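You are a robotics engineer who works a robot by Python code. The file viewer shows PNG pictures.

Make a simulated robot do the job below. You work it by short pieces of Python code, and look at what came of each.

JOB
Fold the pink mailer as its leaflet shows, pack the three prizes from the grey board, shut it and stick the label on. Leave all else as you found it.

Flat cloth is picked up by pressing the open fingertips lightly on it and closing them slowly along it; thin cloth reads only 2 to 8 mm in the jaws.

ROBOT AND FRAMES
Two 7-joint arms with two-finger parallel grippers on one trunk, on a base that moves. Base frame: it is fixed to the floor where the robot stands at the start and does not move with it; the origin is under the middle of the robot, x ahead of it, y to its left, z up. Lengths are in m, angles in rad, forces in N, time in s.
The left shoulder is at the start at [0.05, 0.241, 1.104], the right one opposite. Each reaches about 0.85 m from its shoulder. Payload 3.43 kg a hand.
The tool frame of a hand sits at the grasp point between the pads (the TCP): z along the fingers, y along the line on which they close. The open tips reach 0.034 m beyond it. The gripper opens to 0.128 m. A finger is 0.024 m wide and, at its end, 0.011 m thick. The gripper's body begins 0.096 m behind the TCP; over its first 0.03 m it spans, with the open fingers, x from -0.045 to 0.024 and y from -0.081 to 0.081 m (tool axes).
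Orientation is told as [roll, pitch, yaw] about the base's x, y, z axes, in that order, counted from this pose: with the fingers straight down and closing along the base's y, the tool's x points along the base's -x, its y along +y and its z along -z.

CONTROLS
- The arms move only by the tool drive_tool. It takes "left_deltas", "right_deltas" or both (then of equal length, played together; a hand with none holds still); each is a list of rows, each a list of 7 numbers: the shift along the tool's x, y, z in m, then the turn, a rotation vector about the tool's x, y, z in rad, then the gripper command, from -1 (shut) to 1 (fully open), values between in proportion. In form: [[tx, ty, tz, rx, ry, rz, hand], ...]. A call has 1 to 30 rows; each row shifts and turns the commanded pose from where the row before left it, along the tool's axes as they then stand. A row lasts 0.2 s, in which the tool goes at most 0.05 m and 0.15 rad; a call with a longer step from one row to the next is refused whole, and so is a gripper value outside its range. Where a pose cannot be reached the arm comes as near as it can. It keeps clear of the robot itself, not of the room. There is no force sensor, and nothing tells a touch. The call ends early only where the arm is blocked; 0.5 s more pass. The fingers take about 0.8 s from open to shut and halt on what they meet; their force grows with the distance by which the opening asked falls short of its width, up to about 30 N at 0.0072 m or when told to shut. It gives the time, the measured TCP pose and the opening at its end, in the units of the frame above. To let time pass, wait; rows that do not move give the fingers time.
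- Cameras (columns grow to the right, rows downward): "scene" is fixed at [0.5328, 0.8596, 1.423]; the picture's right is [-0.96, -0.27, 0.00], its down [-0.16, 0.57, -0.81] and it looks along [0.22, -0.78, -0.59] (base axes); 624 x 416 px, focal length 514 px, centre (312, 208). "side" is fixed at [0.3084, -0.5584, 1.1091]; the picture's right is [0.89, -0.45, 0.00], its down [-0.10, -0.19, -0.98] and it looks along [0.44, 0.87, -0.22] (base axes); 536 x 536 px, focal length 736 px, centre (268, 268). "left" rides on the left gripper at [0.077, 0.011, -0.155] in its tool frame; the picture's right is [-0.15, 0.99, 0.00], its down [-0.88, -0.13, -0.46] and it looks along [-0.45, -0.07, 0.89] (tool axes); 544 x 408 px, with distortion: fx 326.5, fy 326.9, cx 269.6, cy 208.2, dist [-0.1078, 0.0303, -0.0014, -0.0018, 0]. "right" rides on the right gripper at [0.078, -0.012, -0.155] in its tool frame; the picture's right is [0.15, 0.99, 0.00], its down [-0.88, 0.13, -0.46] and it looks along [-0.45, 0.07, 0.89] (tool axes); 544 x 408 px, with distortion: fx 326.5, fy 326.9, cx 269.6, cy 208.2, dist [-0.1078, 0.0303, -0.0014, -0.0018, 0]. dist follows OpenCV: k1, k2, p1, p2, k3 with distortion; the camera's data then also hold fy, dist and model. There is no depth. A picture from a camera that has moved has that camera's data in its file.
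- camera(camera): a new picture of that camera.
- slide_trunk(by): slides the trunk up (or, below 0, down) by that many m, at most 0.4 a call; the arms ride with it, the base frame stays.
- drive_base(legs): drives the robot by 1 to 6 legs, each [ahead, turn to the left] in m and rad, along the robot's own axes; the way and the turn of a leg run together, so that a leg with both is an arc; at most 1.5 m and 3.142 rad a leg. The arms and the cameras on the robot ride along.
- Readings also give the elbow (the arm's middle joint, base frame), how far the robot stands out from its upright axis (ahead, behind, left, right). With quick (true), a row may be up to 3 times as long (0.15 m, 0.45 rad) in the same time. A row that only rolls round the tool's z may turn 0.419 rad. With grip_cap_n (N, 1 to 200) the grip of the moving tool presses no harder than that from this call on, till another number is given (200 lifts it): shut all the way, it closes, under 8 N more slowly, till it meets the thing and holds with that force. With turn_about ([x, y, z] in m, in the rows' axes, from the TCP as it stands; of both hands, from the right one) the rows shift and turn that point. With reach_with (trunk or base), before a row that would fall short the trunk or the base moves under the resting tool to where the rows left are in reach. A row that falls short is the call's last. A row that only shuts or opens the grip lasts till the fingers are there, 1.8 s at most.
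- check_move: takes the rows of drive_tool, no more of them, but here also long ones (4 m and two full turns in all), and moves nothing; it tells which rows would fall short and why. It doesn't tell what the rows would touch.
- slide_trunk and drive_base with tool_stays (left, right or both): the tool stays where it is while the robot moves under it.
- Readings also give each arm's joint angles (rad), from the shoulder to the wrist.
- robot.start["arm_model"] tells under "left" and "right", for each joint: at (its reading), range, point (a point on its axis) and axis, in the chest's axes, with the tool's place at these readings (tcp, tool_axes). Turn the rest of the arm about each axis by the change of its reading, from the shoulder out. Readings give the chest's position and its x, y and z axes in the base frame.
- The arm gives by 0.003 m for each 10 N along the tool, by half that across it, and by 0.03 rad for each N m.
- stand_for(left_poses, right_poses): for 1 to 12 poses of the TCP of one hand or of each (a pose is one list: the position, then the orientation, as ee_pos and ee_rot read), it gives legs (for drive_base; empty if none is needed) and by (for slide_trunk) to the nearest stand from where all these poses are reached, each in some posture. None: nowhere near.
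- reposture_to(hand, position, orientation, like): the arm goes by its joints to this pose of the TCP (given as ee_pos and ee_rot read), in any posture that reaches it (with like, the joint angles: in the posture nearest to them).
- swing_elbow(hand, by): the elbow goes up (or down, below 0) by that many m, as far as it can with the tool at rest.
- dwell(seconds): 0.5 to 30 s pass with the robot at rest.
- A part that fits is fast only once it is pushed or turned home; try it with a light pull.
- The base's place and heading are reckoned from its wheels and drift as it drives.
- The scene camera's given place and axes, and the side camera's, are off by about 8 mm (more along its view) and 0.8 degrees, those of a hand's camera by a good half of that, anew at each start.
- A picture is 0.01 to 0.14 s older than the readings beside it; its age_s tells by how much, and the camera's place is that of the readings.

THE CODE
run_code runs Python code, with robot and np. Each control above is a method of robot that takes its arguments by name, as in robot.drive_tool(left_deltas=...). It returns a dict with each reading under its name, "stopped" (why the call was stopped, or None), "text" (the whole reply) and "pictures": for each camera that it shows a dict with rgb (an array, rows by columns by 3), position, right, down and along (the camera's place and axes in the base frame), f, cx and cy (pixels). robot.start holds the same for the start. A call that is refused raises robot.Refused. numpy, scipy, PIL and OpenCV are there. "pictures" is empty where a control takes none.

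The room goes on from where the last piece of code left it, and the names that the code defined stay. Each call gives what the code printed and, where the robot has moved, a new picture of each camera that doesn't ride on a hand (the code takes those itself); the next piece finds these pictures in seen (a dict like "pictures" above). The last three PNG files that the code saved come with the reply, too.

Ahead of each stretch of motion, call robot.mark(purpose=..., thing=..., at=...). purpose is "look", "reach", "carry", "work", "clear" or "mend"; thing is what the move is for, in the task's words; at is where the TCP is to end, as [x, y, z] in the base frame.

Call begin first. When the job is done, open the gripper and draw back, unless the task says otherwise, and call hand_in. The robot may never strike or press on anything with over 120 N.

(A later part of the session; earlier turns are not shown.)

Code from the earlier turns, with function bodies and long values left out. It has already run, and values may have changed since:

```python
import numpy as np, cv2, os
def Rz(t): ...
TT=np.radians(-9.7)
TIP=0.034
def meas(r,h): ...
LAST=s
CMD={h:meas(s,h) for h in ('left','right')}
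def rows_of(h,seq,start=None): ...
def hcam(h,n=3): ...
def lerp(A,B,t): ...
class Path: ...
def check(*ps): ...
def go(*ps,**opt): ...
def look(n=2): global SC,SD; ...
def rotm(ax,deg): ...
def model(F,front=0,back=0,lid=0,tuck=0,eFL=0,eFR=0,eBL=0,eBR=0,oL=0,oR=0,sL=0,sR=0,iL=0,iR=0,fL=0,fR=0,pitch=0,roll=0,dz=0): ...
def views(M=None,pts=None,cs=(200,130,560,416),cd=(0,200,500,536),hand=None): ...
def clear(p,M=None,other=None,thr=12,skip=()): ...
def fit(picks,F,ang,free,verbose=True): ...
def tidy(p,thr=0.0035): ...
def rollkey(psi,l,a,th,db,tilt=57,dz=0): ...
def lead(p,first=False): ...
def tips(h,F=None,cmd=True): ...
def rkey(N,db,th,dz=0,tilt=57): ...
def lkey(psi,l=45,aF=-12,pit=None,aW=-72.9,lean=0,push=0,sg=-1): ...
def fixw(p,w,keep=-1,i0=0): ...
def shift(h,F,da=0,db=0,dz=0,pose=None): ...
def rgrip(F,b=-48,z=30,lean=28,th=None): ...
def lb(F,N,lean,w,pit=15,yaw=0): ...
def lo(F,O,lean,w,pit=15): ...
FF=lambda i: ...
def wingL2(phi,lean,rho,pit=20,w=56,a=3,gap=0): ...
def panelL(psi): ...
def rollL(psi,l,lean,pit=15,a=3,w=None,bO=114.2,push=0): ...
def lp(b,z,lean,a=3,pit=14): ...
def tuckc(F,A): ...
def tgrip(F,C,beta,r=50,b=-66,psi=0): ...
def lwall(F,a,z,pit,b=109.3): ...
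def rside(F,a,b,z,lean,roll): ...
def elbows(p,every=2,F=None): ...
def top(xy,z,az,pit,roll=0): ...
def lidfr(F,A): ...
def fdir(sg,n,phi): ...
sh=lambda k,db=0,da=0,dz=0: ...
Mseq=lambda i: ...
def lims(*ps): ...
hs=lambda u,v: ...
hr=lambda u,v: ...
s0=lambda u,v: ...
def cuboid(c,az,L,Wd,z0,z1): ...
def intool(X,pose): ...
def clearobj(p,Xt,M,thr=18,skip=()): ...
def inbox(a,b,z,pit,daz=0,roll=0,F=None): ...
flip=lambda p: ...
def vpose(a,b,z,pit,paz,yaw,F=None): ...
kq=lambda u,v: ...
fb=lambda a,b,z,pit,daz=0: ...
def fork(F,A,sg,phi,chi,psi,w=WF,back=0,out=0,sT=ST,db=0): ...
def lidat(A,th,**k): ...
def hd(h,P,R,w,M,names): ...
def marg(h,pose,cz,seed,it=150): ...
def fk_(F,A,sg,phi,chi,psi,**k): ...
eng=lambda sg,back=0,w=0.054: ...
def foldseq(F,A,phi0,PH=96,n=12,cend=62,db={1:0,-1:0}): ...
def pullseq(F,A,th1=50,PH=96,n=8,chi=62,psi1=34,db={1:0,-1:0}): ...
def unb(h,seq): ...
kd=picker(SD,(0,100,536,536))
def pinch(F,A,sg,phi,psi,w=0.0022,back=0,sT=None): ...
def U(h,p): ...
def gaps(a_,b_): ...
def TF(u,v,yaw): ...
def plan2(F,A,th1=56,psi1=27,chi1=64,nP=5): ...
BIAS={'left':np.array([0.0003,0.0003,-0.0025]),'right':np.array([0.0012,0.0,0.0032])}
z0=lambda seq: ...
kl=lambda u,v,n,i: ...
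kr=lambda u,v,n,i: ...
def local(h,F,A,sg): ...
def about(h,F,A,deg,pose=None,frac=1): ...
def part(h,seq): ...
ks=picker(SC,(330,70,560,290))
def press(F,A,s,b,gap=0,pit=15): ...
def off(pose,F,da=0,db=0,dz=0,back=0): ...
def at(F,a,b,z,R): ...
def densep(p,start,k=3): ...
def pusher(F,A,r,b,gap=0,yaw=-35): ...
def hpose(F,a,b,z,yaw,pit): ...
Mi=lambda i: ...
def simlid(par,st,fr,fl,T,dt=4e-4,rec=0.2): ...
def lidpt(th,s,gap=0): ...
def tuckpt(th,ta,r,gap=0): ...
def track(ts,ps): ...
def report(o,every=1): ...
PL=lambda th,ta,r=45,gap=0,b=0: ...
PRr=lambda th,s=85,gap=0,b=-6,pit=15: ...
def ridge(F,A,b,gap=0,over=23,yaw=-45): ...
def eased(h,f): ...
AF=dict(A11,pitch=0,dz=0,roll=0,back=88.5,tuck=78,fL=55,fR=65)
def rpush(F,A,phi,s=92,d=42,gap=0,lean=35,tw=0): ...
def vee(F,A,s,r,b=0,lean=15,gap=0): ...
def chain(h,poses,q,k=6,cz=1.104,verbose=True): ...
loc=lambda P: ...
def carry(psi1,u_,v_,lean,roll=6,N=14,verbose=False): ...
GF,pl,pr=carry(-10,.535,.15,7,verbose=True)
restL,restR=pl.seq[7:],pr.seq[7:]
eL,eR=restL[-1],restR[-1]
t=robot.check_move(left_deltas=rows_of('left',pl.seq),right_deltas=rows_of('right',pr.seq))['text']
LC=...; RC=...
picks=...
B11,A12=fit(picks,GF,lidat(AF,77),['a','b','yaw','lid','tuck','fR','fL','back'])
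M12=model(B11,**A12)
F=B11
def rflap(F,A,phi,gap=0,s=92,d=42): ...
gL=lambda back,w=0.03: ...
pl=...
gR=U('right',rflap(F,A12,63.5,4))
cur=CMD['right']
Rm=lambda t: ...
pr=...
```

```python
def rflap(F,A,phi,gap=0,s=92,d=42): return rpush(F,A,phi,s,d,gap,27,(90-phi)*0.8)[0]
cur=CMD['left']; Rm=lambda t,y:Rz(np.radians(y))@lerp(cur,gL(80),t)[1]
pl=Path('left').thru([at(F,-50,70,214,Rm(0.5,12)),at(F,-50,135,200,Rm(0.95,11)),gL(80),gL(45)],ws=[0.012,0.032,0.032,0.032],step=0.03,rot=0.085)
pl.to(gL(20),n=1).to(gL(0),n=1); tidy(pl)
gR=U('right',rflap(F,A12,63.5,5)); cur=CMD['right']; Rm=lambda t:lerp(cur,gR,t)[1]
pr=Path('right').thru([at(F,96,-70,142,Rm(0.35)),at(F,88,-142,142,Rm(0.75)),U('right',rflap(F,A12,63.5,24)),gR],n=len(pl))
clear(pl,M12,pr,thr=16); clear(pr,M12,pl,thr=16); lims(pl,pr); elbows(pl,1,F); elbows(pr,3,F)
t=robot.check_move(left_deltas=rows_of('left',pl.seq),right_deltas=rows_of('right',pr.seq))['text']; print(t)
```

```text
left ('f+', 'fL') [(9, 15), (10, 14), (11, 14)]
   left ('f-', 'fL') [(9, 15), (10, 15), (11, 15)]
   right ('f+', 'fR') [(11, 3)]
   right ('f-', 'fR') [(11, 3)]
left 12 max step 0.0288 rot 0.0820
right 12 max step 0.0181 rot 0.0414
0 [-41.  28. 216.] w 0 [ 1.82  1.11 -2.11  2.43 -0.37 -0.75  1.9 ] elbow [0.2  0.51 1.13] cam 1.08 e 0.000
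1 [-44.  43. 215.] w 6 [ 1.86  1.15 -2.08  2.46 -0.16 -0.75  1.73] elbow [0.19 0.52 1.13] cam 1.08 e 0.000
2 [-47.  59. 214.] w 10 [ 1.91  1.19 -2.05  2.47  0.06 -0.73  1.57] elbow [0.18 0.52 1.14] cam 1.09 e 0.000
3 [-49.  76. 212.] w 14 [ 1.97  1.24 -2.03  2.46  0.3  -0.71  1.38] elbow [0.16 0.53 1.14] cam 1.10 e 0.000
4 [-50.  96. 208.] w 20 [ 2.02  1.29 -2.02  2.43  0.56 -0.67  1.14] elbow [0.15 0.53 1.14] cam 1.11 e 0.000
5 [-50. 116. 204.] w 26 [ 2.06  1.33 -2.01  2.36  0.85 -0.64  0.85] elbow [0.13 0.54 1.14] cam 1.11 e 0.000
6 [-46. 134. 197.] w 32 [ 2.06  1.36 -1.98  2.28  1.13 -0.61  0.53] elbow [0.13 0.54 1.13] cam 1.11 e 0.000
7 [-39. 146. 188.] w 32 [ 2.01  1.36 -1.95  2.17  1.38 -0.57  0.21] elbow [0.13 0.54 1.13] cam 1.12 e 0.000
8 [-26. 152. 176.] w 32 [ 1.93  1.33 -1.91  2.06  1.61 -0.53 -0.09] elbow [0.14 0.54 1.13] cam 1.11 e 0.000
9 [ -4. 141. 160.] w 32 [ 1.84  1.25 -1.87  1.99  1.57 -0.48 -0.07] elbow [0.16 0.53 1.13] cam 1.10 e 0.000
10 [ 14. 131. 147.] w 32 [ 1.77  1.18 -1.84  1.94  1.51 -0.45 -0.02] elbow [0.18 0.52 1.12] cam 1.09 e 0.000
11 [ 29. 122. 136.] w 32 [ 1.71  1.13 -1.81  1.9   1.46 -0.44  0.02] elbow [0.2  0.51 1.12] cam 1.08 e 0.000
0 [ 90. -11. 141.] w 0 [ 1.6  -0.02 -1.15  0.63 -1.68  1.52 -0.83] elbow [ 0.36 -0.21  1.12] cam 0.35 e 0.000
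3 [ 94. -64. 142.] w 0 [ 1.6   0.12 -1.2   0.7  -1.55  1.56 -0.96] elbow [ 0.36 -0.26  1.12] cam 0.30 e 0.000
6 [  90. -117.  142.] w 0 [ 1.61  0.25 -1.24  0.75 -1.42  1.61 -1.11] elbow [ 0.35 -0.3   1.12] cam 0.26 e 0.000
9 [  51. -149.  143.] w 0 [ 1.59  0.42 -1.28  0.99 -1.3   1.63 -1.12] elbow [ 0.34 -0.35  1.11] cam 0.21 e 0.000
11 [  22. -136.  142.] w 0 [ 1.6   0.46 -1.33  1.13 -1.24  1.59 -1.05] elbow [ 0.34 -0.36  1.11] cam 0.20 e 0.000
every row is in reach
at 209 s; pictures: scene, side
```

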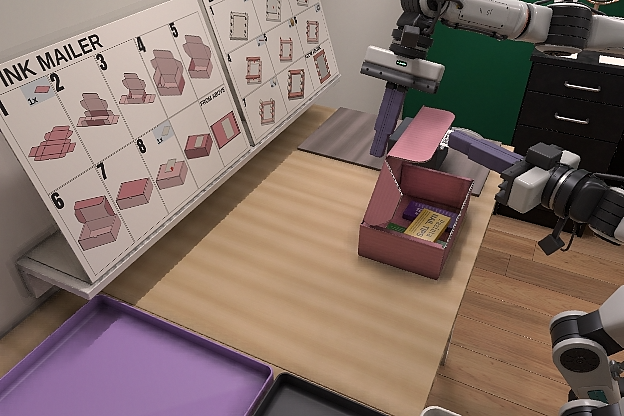

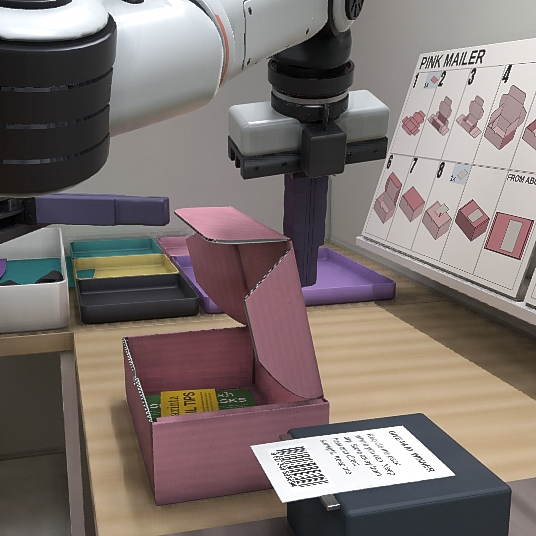

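```python
robot.mark(purpose='reach',thing='pink mailer lid flaps',at=[float(x) for x in pl.seq[-1][0]])
r=go(part('left',pl.seq[:9]),part('right',pr.seq[:9]),grip_cap_n=30)
if not r.get('stopped') and np.linalg.norm(meas(LAST,'left')[0]-CMD['left'][0]-BIAS['left'])<0.005:
    r=go(part('left',pl.seq[9:]),part('right',pr.seq[9:]))
look(); LC=hcam('left');RC=hcam('right')
views(M12,cs=(330,70,560,290),cd=(0,100,536,536),hand=[LC,RC]); print(local('left',F,A12,1),tips('right',F,False))
```

```text
left t 211.9 err mm [ 0.1  0.3 -2.6] rot [0.008 0.    0.001] open 0.032 q [ 2.15  1.31 -2.17  2.06  1.63 -0.46 -0.09]
right t 211.9 err mm [-0.3 -2.2  2.2] rot [ 0.001 -0.014 -0.   ] open 0.0 q [ 1.5   0.34 -1.02  0.91 -1.54  1.73 -1.13]
chest [0.0008, 0.0008, 1.101]
left t 213.0 err mm [ 0.7 -0.1 -2.6] rot [ 0.007 -0.001  0.005] open 0.032 q [ 1.94  1.08 -2.1   1.9   1.48 -0.32  0.07]
right t 213.0 err mm [-0.4 -0.9  0.7] rot [ 0.001 -0.015 -0.008] open 0.0 q [ 1.43  0.41 -0.98  1.16 -1.51  1.75 -1.  ]
chest [-0.0003, 0.0004, 1.1011]
{'chi': np.float64(55.2), 'psi': np.float64(47.7), 'tilt': np.float64(-0.3), 's': np.float64(81.8), 'N': np.float64(21.9), 'B': np.float64(15.3)} (array([  18. , -138.5,  142.3]), array([  27.4, -134.9,  142.5]))
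at 213 s; pictures: scene, side, a.png, b.png, c.png
```

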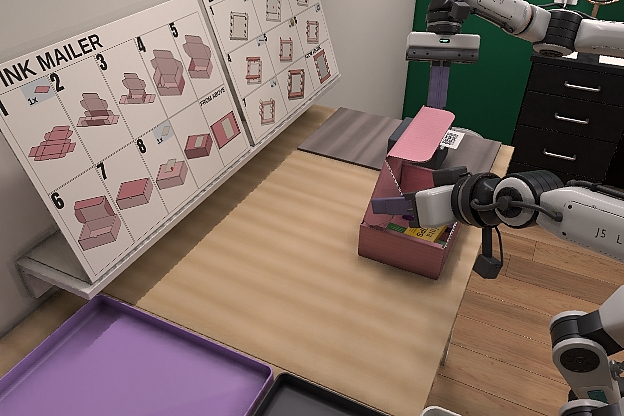

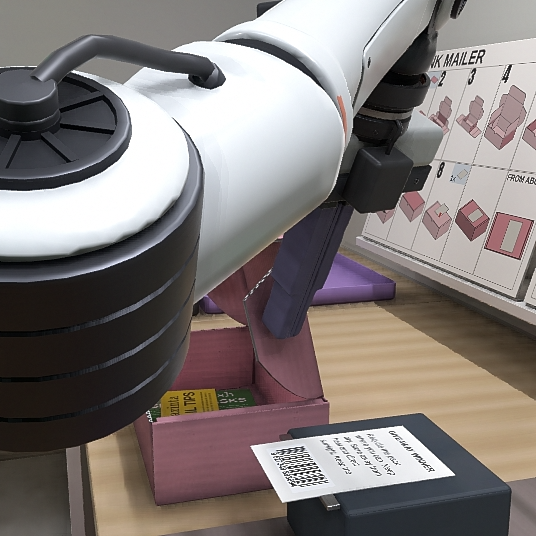

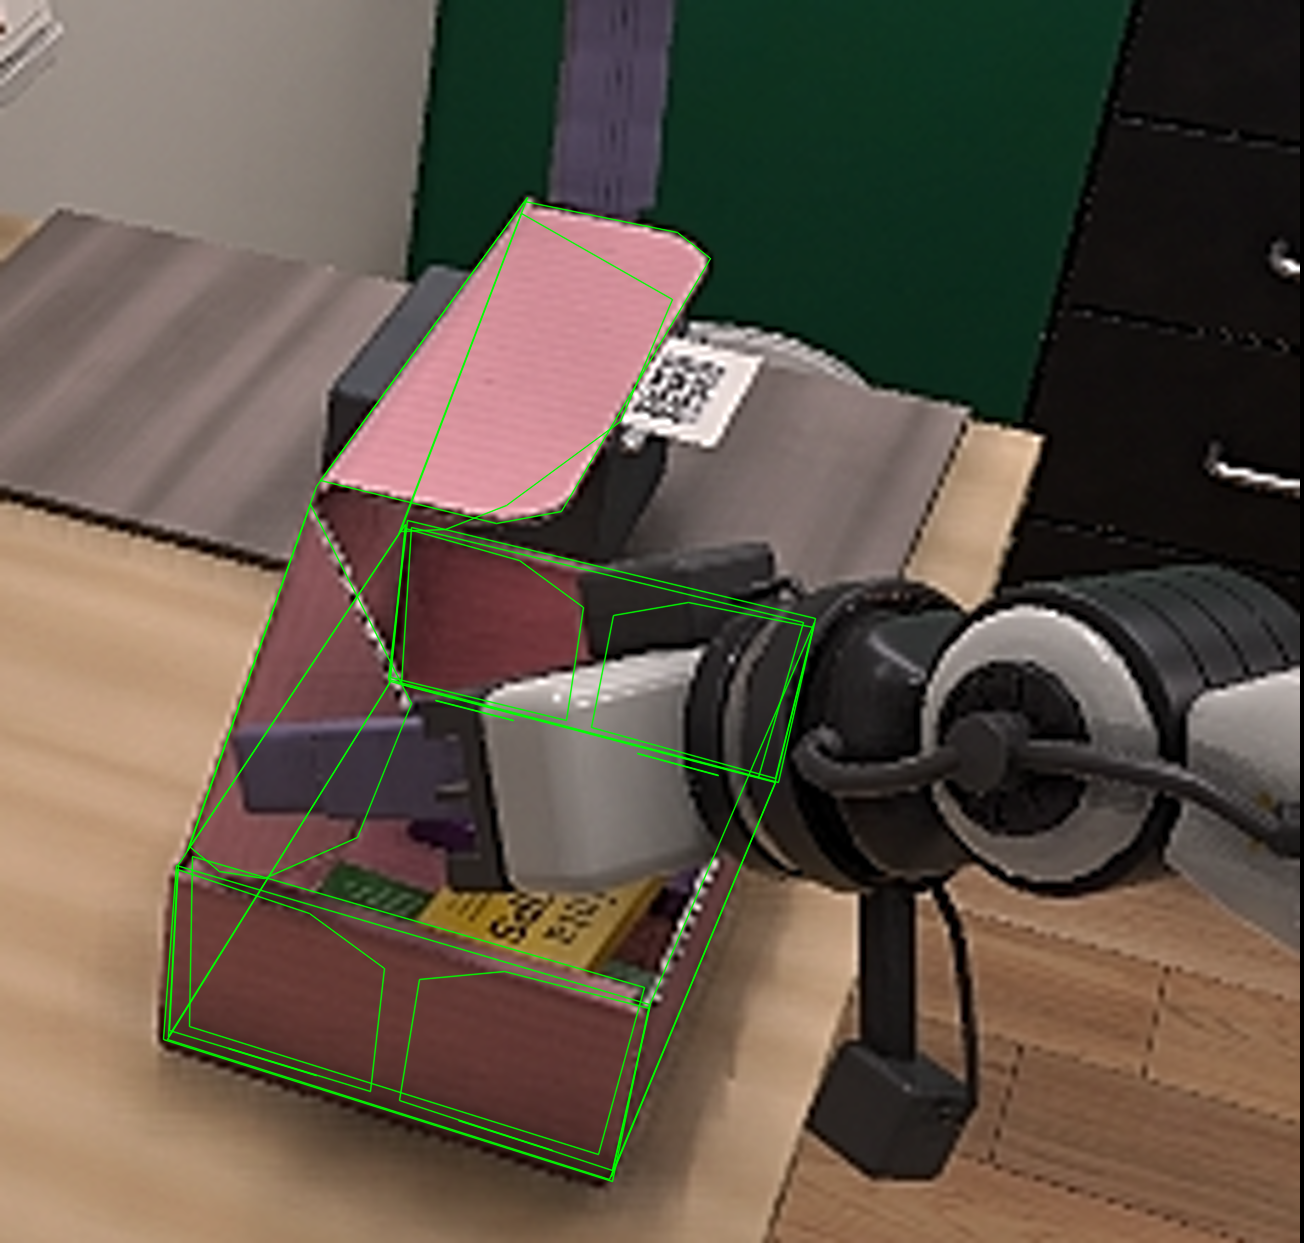

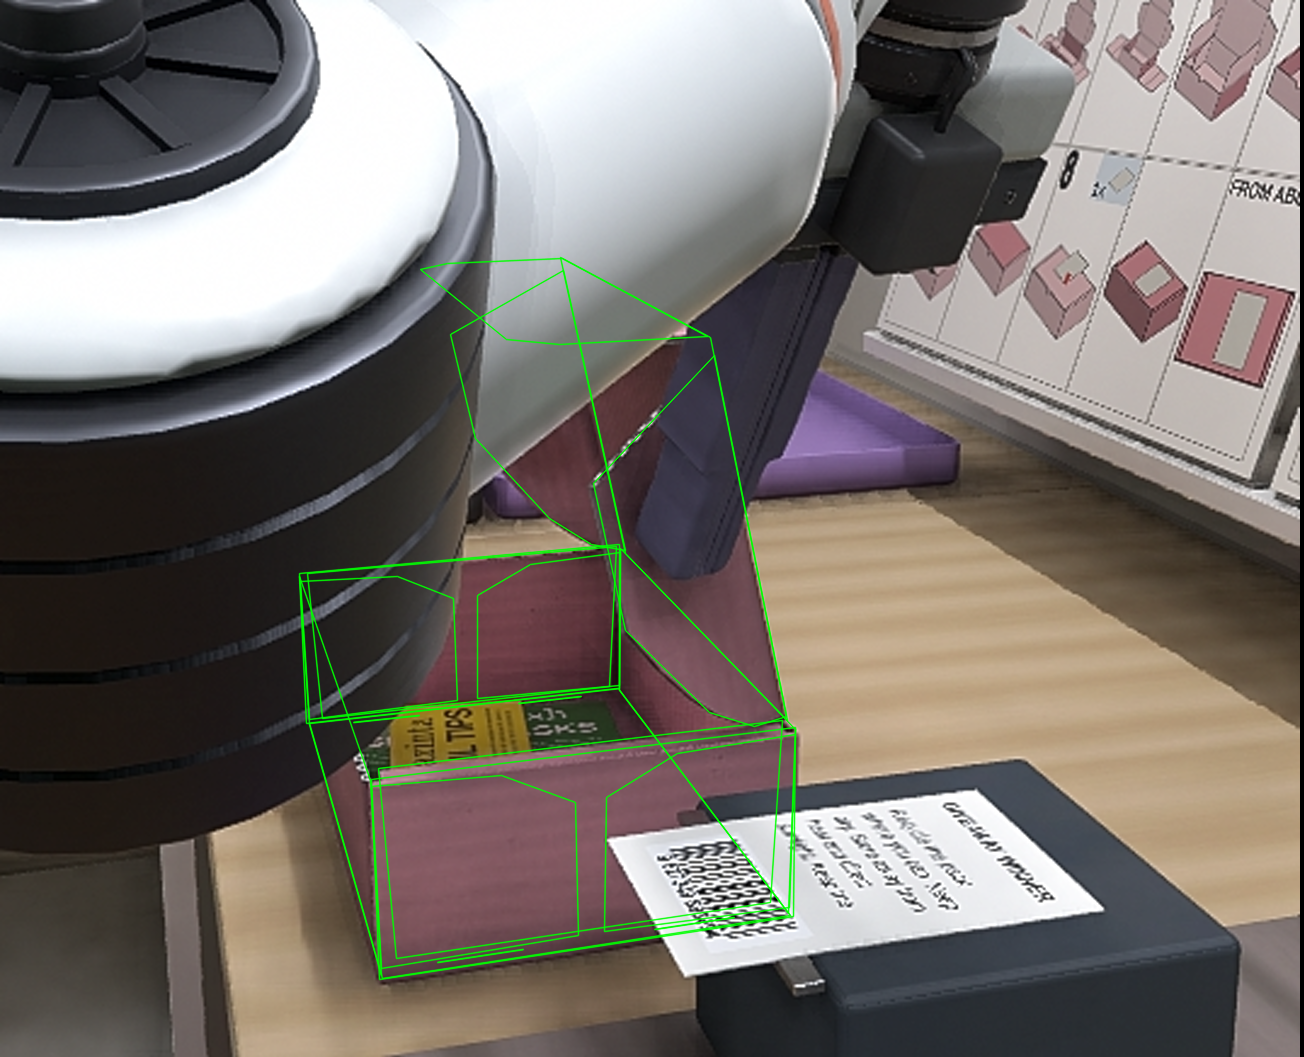

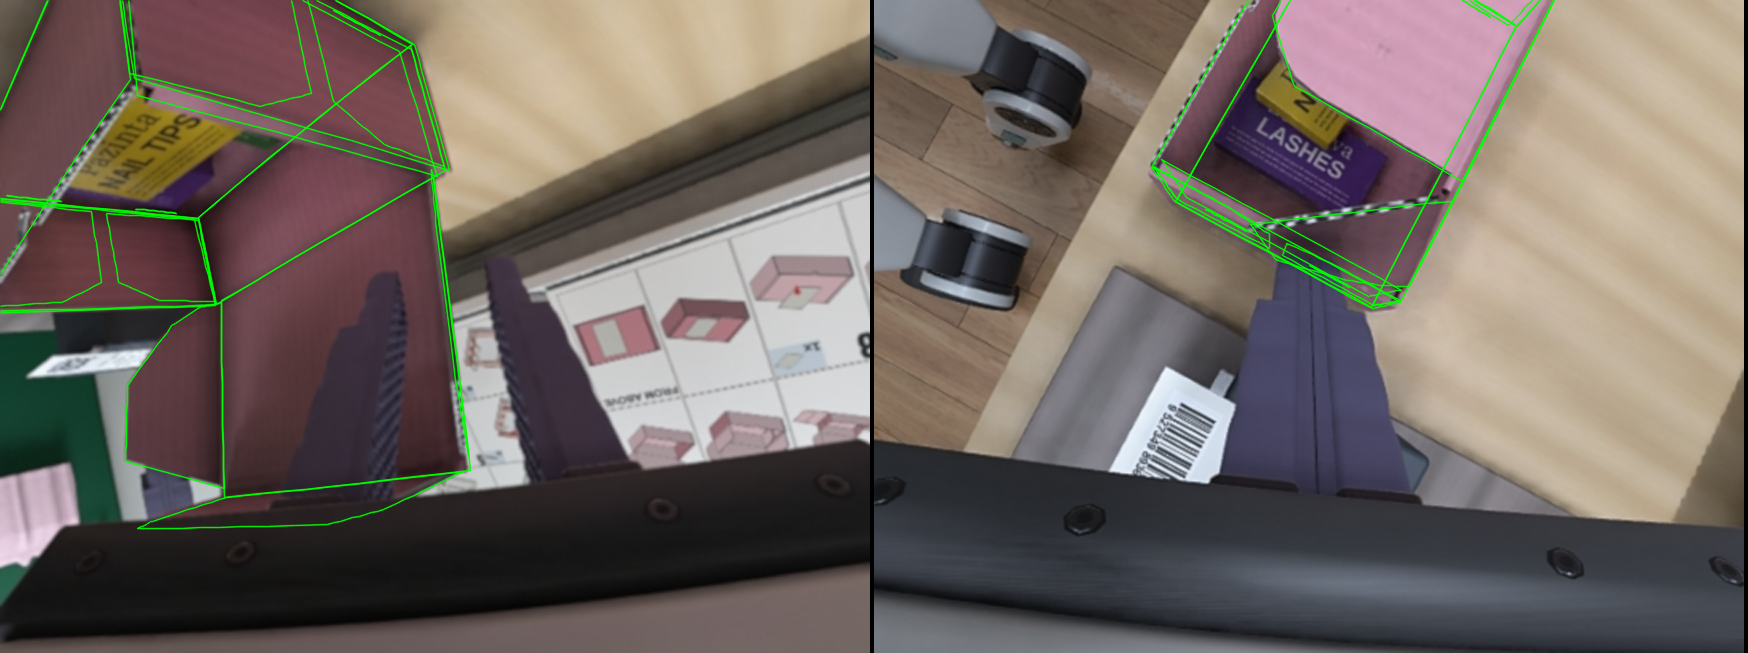

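```python
BIAS['right']=np.array([0.,-0.001,0.001])
n=8; fs=np.arange(1,n+1)/n
L_=[(*CMD['left'],0.)]+[(*U('left',pinch(F,lidat(A12,78+4*min(1,2*f)),1,55+38*f,48)),0.) for f in fs]
R_=[(*CMD['right'],0.)]+[(*U('right',rflap(F,lidat(A12,78+4*min(1,2*f)),63.5+33*f,-0.7)),0.) for f in fs]
pl=part('left',L_); pr=part('right',R_); lims(pl,pr); elbows(pl,1,F)
Mi=lambda i:model(F,**lidat(A12,82 if i>3 else 78+i,fL=55+38*i/n,fR=63.5+33*i/n))
clear(pl,Mi,pr,thr=12,skip=('fL',)); clear(pr,Mi,pl,thr=12,skip=('fR',))
t=robot.check_move(left_deltas=rows_of('left',pl.seq),right_deltas=rows_of('right',pr.seq))['text']; print(t)
if 'every row' in t:
    robot.mark(purpose='work',thing='pink mailer lid flaps: fold them in',at=[float(x) for x in pl.seq[-1][0]])
    r=go(pl,pr,grip_cap_n=30)
    look(); LC=hcam('left');RC=hcam('right')
    A13=lidat(A12,82,fL=93,fR=96)
    views(model(F,**A13),cs=(330,70,560,290),cd=(0,100,536,536),hand=[LC,RC]); print(local('left',F,A13,1),tips('right',F,False))
```

```text
left 9 max step 0.0050 rot 0.0847
right 9 max step 0.0084 rot 0.0576
0 [ 29. 122. 136.] w 0 [ 1.88  1.1  -2.02  1.9   1.5  -0.36  0.03] elbow [0.2  0.51 1.14] cam 1.07 e 0.000
1 [ 29. 120. 136.] w 0 [ 1.85  1.1  -1.98  1.95  1.23 -0.41  0.37] elbow [0.2  0.51 1.14] cam 1.07 e 0.000
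2 [ 28. 117. 137.] w 0 [ 1.79  1.09 -1.89  1.99  1.04 -0.52  0.6 ] elbow [0.21 0.51 1.13] cam 1.07 e 0.000
3 [ 28. 115. 138.] w 0 [ 1.73  1.07 -1.81  2.03  0.93 -0.63  0.77] elbow [0.21 0.5  1.12] cam 1.07 e 0.000
4 [ 29. 112. 138.] w 0 [ 1.69  1.04 -1.75  2.06  0.85 -0.75  0.91] elbow [0.22 0.5  1.12] cam 1.06 e 0.000
5 [ 28. 109. 138.] w 0 [ 1.65  1.   -1.7   2.09  0.76 -0.86  1.05] elbow [0.23 0.49 1.11] cam 1.05 e 0.000
6 [ 28. 106. 138.] w 0 [ 1.62  0.96 -1.66  2.11  0.69 -0.97  1.17] elbow [0.24 0.48 1.11] cam 1.04 e 0.000
7 [ 27. 103. 138.] w 0 [ 1.59  0.91 -1.63  2.12  0.64 -1.09  1.27] elbow [0.26 0.47 1.1 ] cam 1.03 e 0.000
8 [ 27. 101. 138.] w 0 [ 1.57  0.85 -1.6   2.12  0.61 -1.2   1.36] elbow [0.27 0.46 1.1 ] cam 1.02 e 0.000
every row is in reach
left t 215.8 err mm [ 1.   1.5 -3.5] rot [ 0.006 -0.008  0.002] open 0.0021 q [ 1.75  0.83 -1.83  2.12  0.61 -1.13  1.48]
right t 215.8 err mm [0.7 0.3 4.1] rot [-0.001 -0.015 -0.002] open 0.0 q [ 1.4   0.46 -1.    1.45 -1.63  1.59 -0.39]
chest [-0.0002, 0.0005, 1.1007]
{'chi': np.float64(93.1), 'psi': np.float64(48.4), 'tilt': np.float64(-0.4), 's': np.float64(81.3), 'N': np.float64(26.7), 'B': np.float64(0.2)} (array([  13.6, -106.9,  150.8]), array([  23.6, -107.8,  150.9]))
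at 216 s; pictures: scene, side, a.png, b.png, c.png
```

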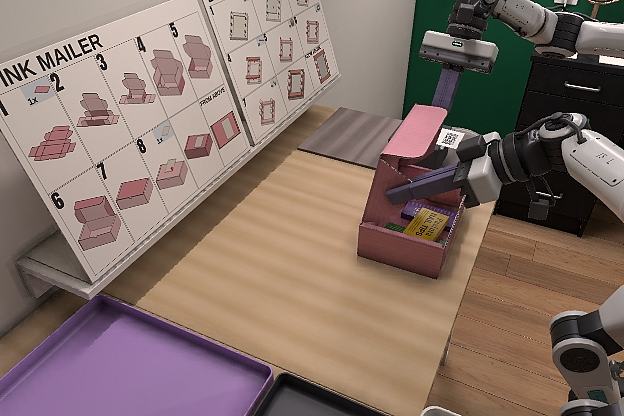

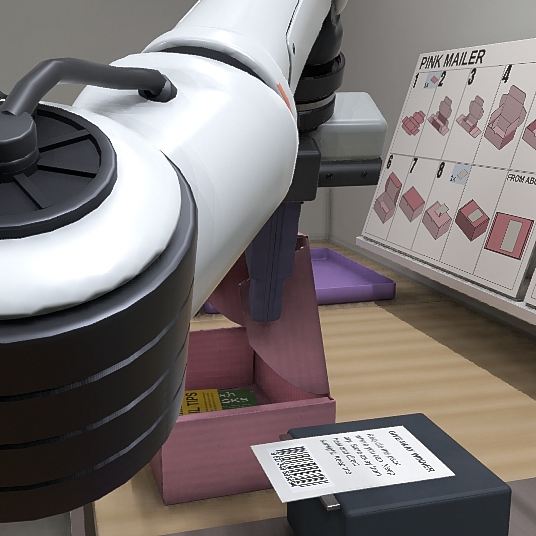

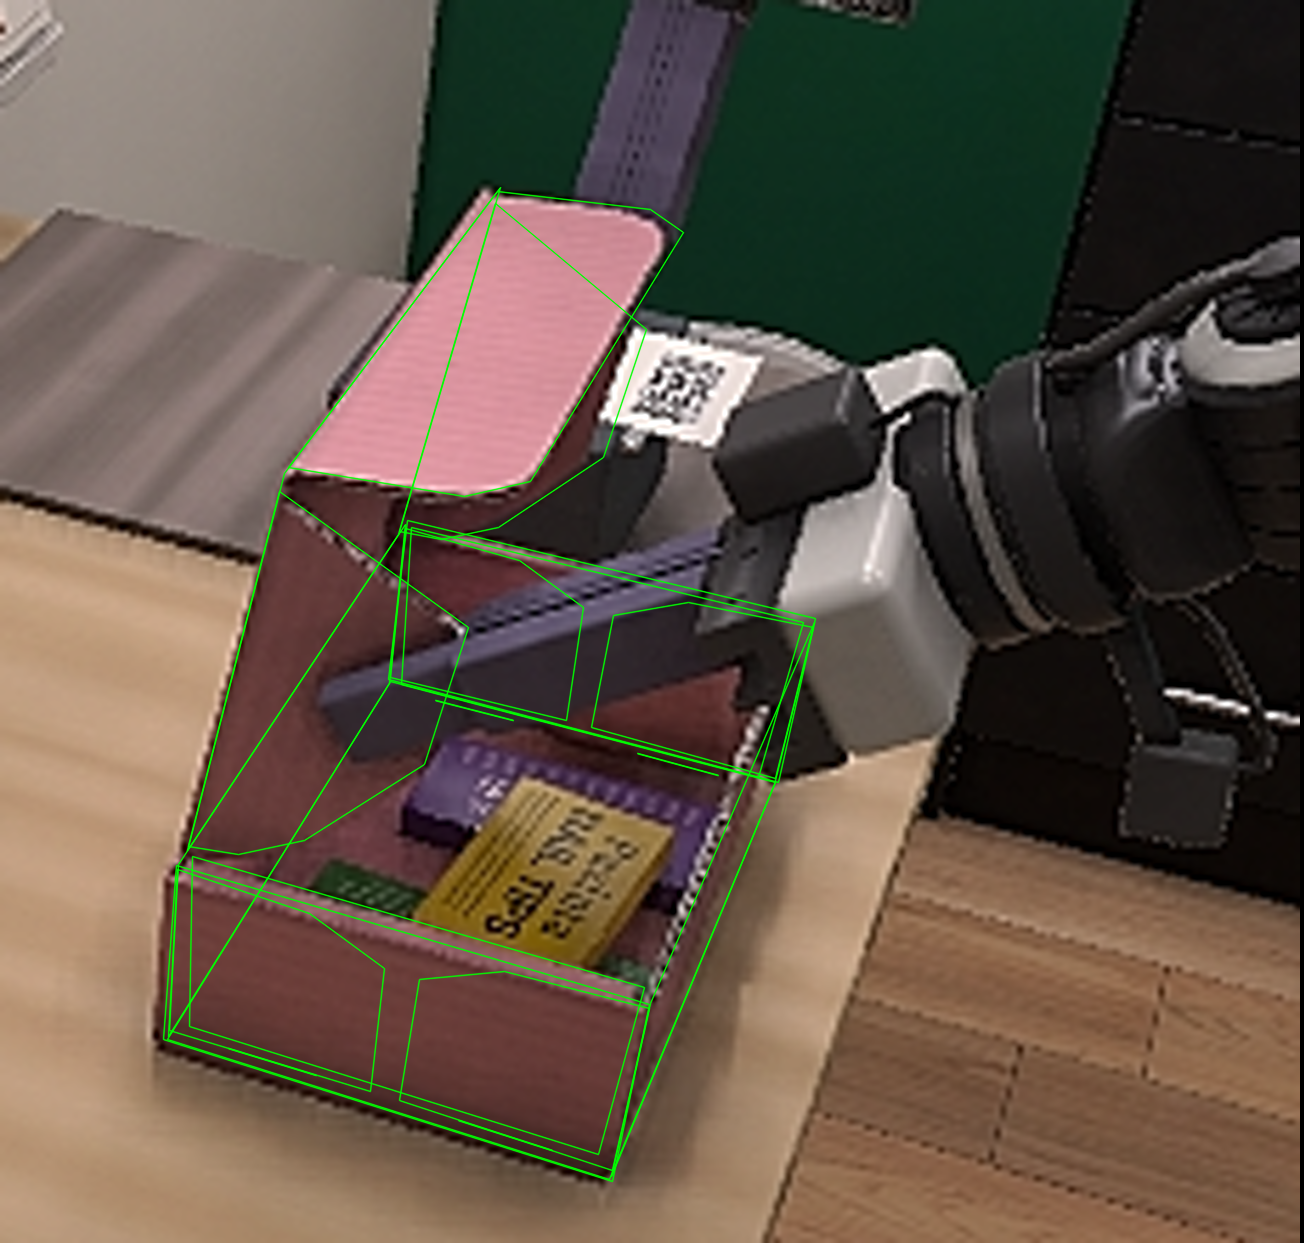

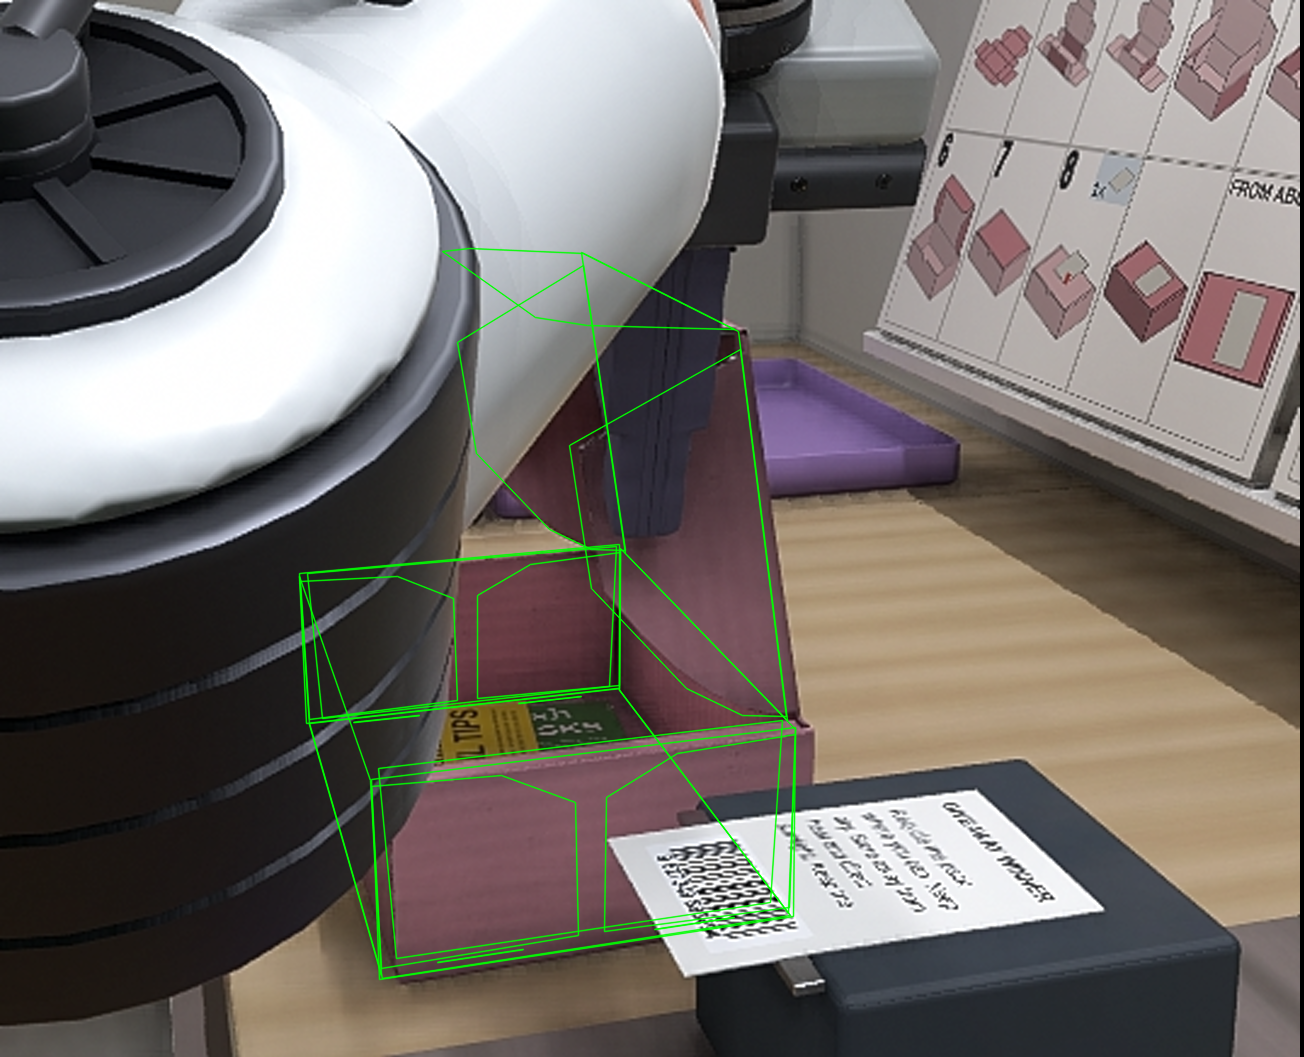

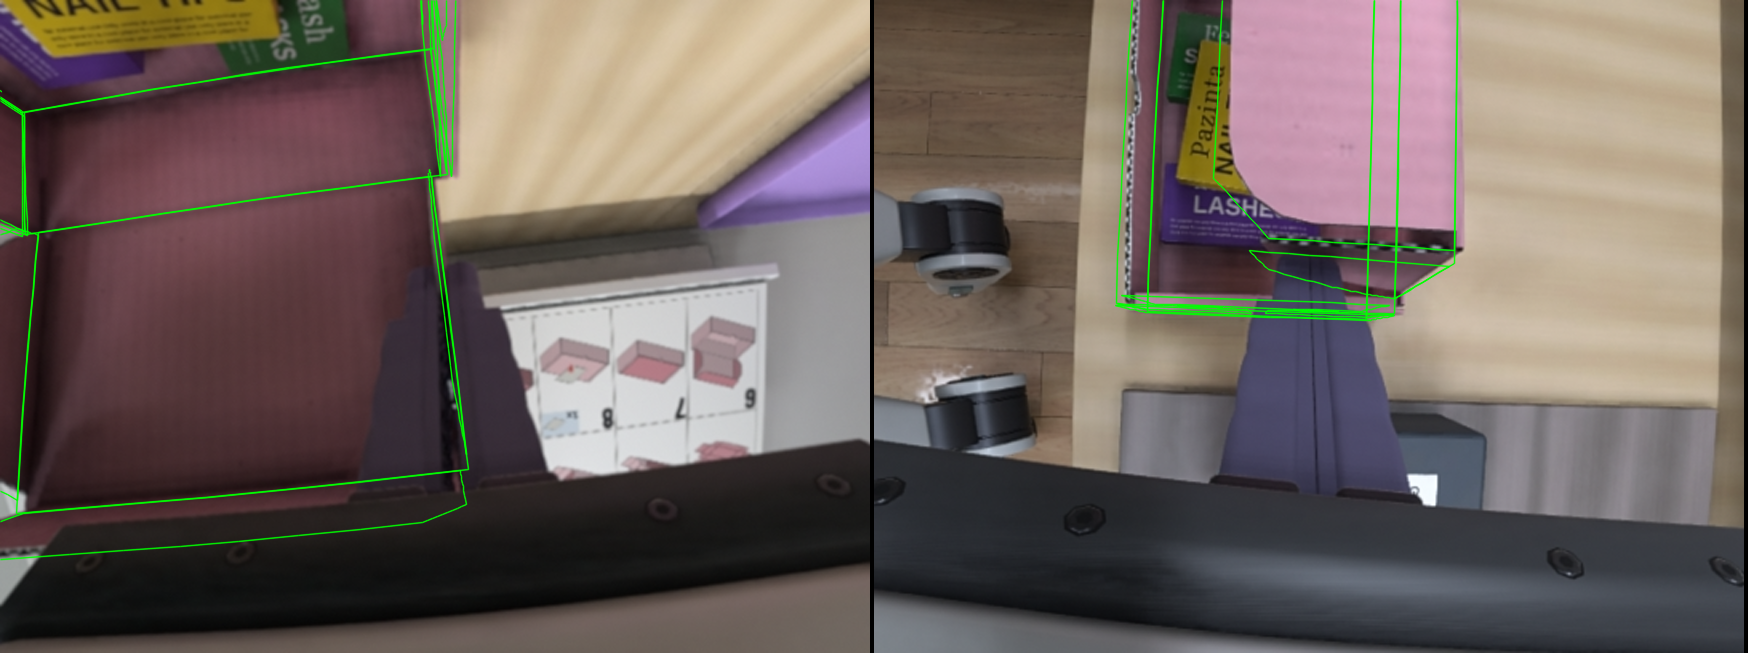

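```python
picks=[ks(156,1047,'oL',1),ks(603,1186,'oL',0),ks(648,1012,'oL',3),ks(166,880,'oL',2),ks(284,470,'lid',2),ks(486,190,'lid',3),ks(466,631,'fL',4),
 kd(400,983,'oR',0),kd(813,728,'oR',2),kd(745,328,'lid',3),kd(578,447,'fR',4),kd(604,596,'fR',3),
 kr(1463,247,'lid',3),kr(1404,313,'oR',2),kr(1125,303,'oR',3),kl(457,176,'oL',2),kl(26,510,'lid',3)]
B12,A13=fit(picks,F,A13,['a','b','yaw','lid','fR','fL'])
print('theta',180-A13['back']-A13['lid'], B12.c@Rz(TT), np.degrees(B12.th),local('left',B12,A13,1))
P,R=meas(LAST,'right'); Hh,sv,n_in=lidfr(B12,A13)
for sy in (-1,1): c=B12.inv(P+TIP*R[:,2]+0.012*R[:,0]+sy*0.009*R[:,1])-Hh; print('right tip edge s %.1f depth %.1f b %.1f -> flap %.1f'%(c@sv,c@n_in,c[1],90+np.degrees(np.arctan2(c[1]+1.1+102.5,c@n_in))))
views(model(B12,**A13),cs=(330,70,560,290),cd=(0,100,536,536),hand=[LC,RC])
```

```text
{'a': 3.6, 'b': 2.0, 'yaw': 1.0, 'lid': 10.1, 'fR': 93.2, 'fL': 94.5} res px [0.7 1.1 1.7 1.8 1.7 0.5 0.2 3.7 3.5 1.3 1.3 1.8 3.8 2.1 1.2 0.4 0.6]
theta 80.91207455006099 [0.5407 0.1539 0.8022] -8.74940930461761 {'chi': np.float64(92.0), 'psi': np.float64(47.3), 'tilt': np.float64(-0.3), 's': np.float64(82.1), 'N': np.float64(27.0), 'B': np.float64(-2.3)}
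right tip edge s 97.9 depth 52.8 b -98.0 -> flap 96.1
right tip edge s 95.3 depth 35.1 b -100.0 -> flap 95.9
at 216 s; pictures: a.png, b.png, c.png
```

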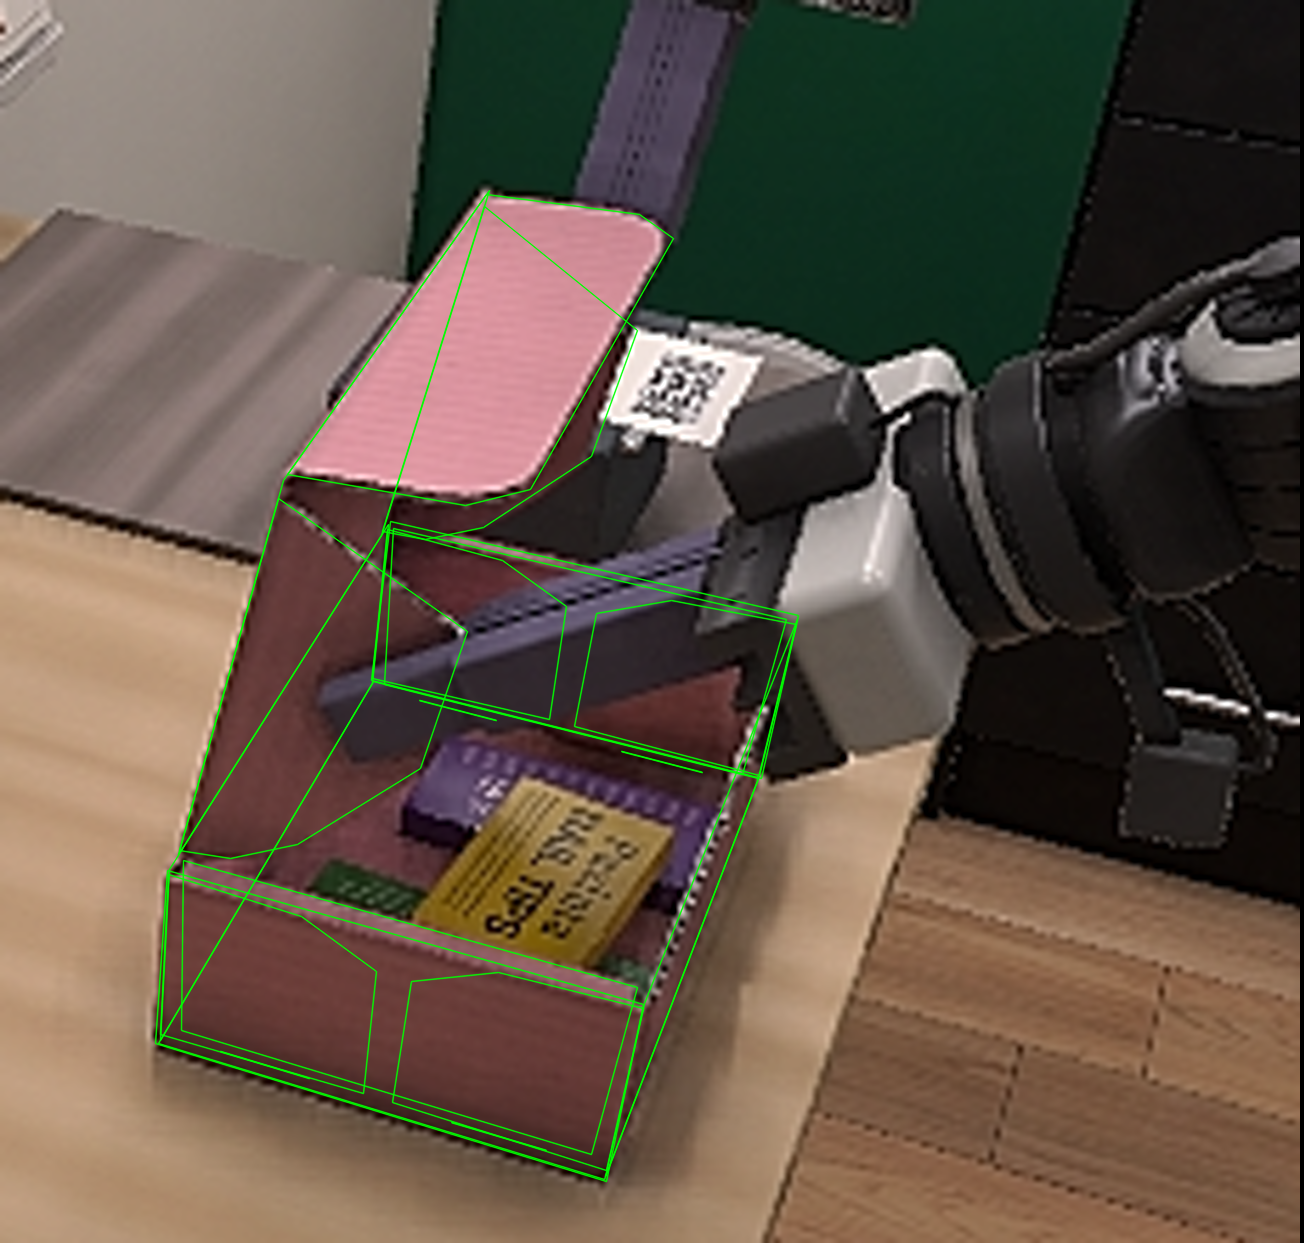

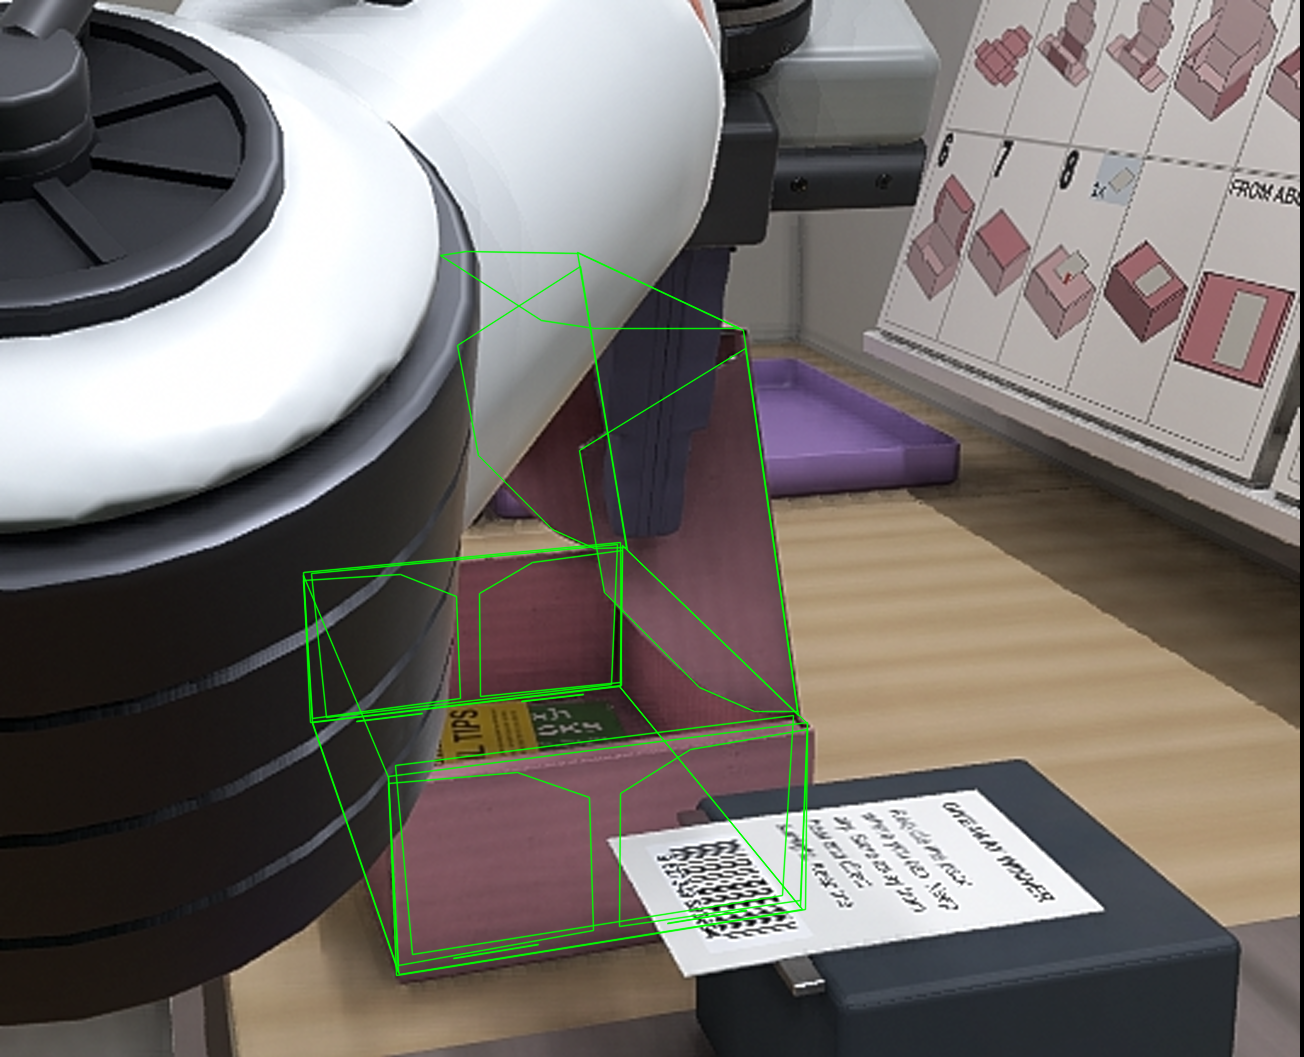

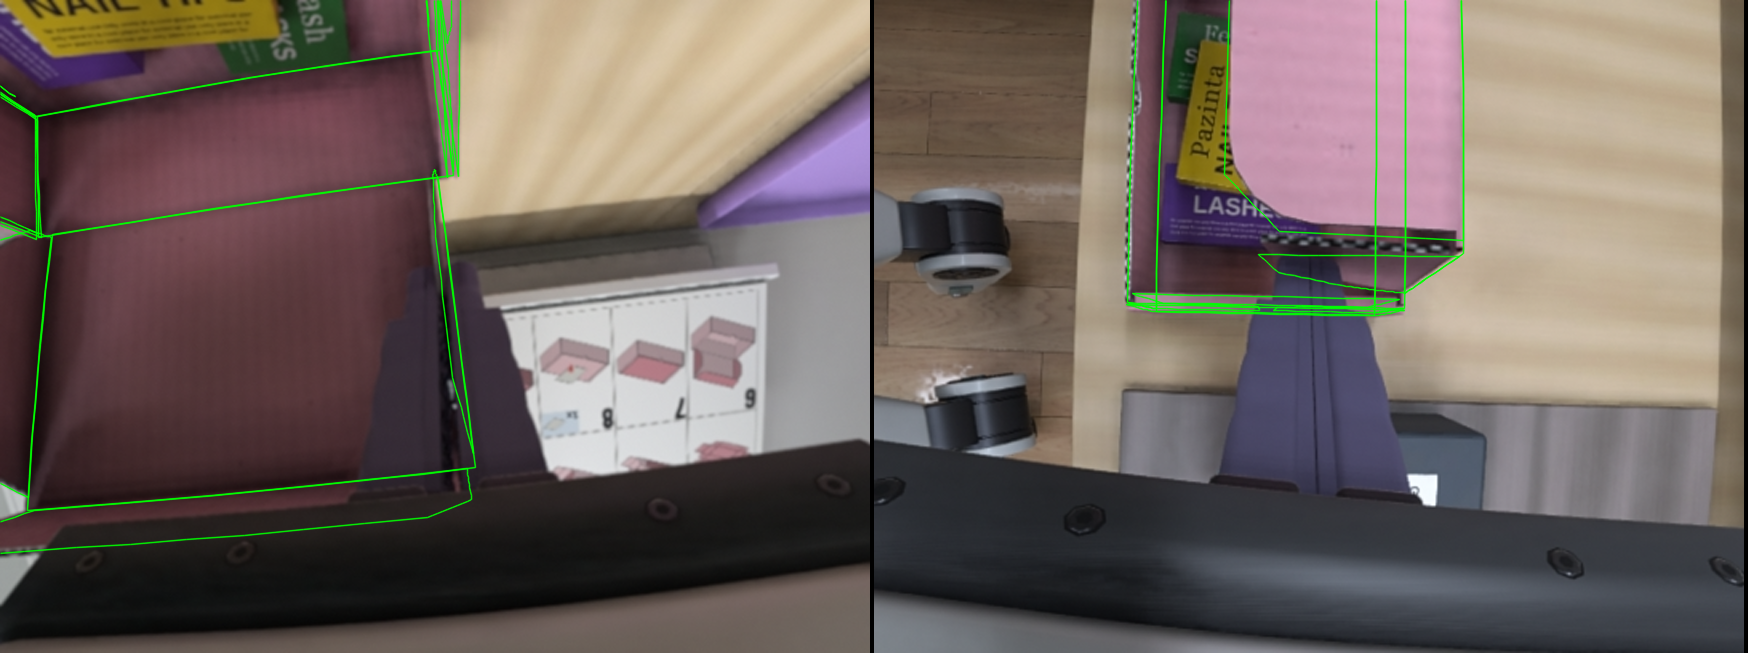

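```python
F=B12; BIAS['left']=np.array([0.001,0.001,-0.003]); BIAS['right']=np.array([0.0007,0.,0.0035])
dg=np.array([3,7.5,12,16.5,21,25.5,30,33.5,36])
L_=[(*about('left',F,A13,d),0.) for d in dg]
P0,R0_=CMD['right']; c0=P0+TIP*R0_[:,2]+0.012*R0_[:,0]
R_=[]
for d in dg:
    c=about('right',F,A13,d,(c0,R0_))[0]; Rr=rotm(-F.R[:,1],d*0.15)@R0_
    R_.append((c-TIP*Rr[:,2]-0.012*Rr[:,0],Rr,0.))
pl=part('left',L_); pr=part('right',R_); lims(pl,pr); elbows(pl,2,F)
Mi=lambda i:model(F,**lidat(A13,80.9-dg[i]))
clear(pl,Mi,pr,thr=16,skip=('fL',)); clear(pr,Mi,pl,thr=16,skip=('fR',))
t=robot.check_move(left_deltas=rows_of('left',pl.seq),right_deltas=rows_of('right',pr.seq))['text']; print(t)
if 'every row' in t:
    robot.mark(purpose='work',thing='pink mailer lid: lower it with the flaps inside the walls',at=[float(x) for x in pl.seq[-1][0]])
    r=go(pl,pr)
    look(); LC=hcam('left');RC=hcam('right')
    A14=lidat(A13,45)
    views(model(F,**A14),cs=(330,70,560,290),cd=(0,100,536,536),hand=[LC,RC]); print(local('left',F,A14,1),tips('right',F,False))
```

```text
left 9 max step 0.0089 rot 0.0785
right 9 max step 0.0086 rot 0.0118
0 [ 22.  98. 135.] w 0 [ 1.7   0.85 -1.8   2.16  0.52 -1.15  1.51] elbow [0.27 0.46 1.12] cam 1.02 e 0.000
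2 [ 13.  98. 127.] w 0 [ 1.52  0.9  -1.78  2.24  0.16 -1.2   1.63] elbow [0.26 0.47 1.09] cam 1.03 e 0.000
4 [  5.  98. 117.] w 0 [ 1.32  0.91 -1.76  2.25 -0.2  -1.23  1.72] elbow [0.25 0.48 1.05] cam 1.04 e 0.000
6 [ -2.  98. 106.] w 0 [ 1.11  0.91 -1.73  2.2  -0.55 -1.25  1.82] elbow [0.23 0.47 1.01] cam 1.04 e 0.000
8 [-5. 98. 98.] w 0 [ 0.97  0.89 -1.68  2.13 -0.77 -1.24  1.88] elbow [0.22 0.47 0.98] cam 1.04 e 0.000
   left ('f+', 'front') [(8, 14)]
   left ('f+', 'oL') [(8, 13)]
   left ('f+', 'iL') [(8, 12)]
   left ('f-', 'front') [(8, 15)]
every row is in reach
left t 217.8 err mm [ 1.5  0.1 -3. ] rot [ 0.009 -0.005  0.003] open 0.0021 q [ 1.25  0.83 -2.02  2.11 -0.72 -1.38  2.04]
right t 217.8 err mm [ 1.3 -1.3  0.6] rot [-0.002 -0.015 -0.006] open 0.0 q [ 1.25  0.58 -1.04  1.77 -1.77  1.46 -0.25]
chest [-0.0001, -0.0003, 1.1026]
{'chi': np.float64(91.7), 'psi': np.float64(47.2), 'tilt': np.float64(-0.4), 's': np.float64(82.0), 'N': np.float64(26.5), 'B': np.float64(-3.8)} (array([ -30.9, -110.6,   95.3]), array([ -21. , -111.7,   96.4]))
at 218 s; pictures: scene, side, a.png, b.png, c.png
```

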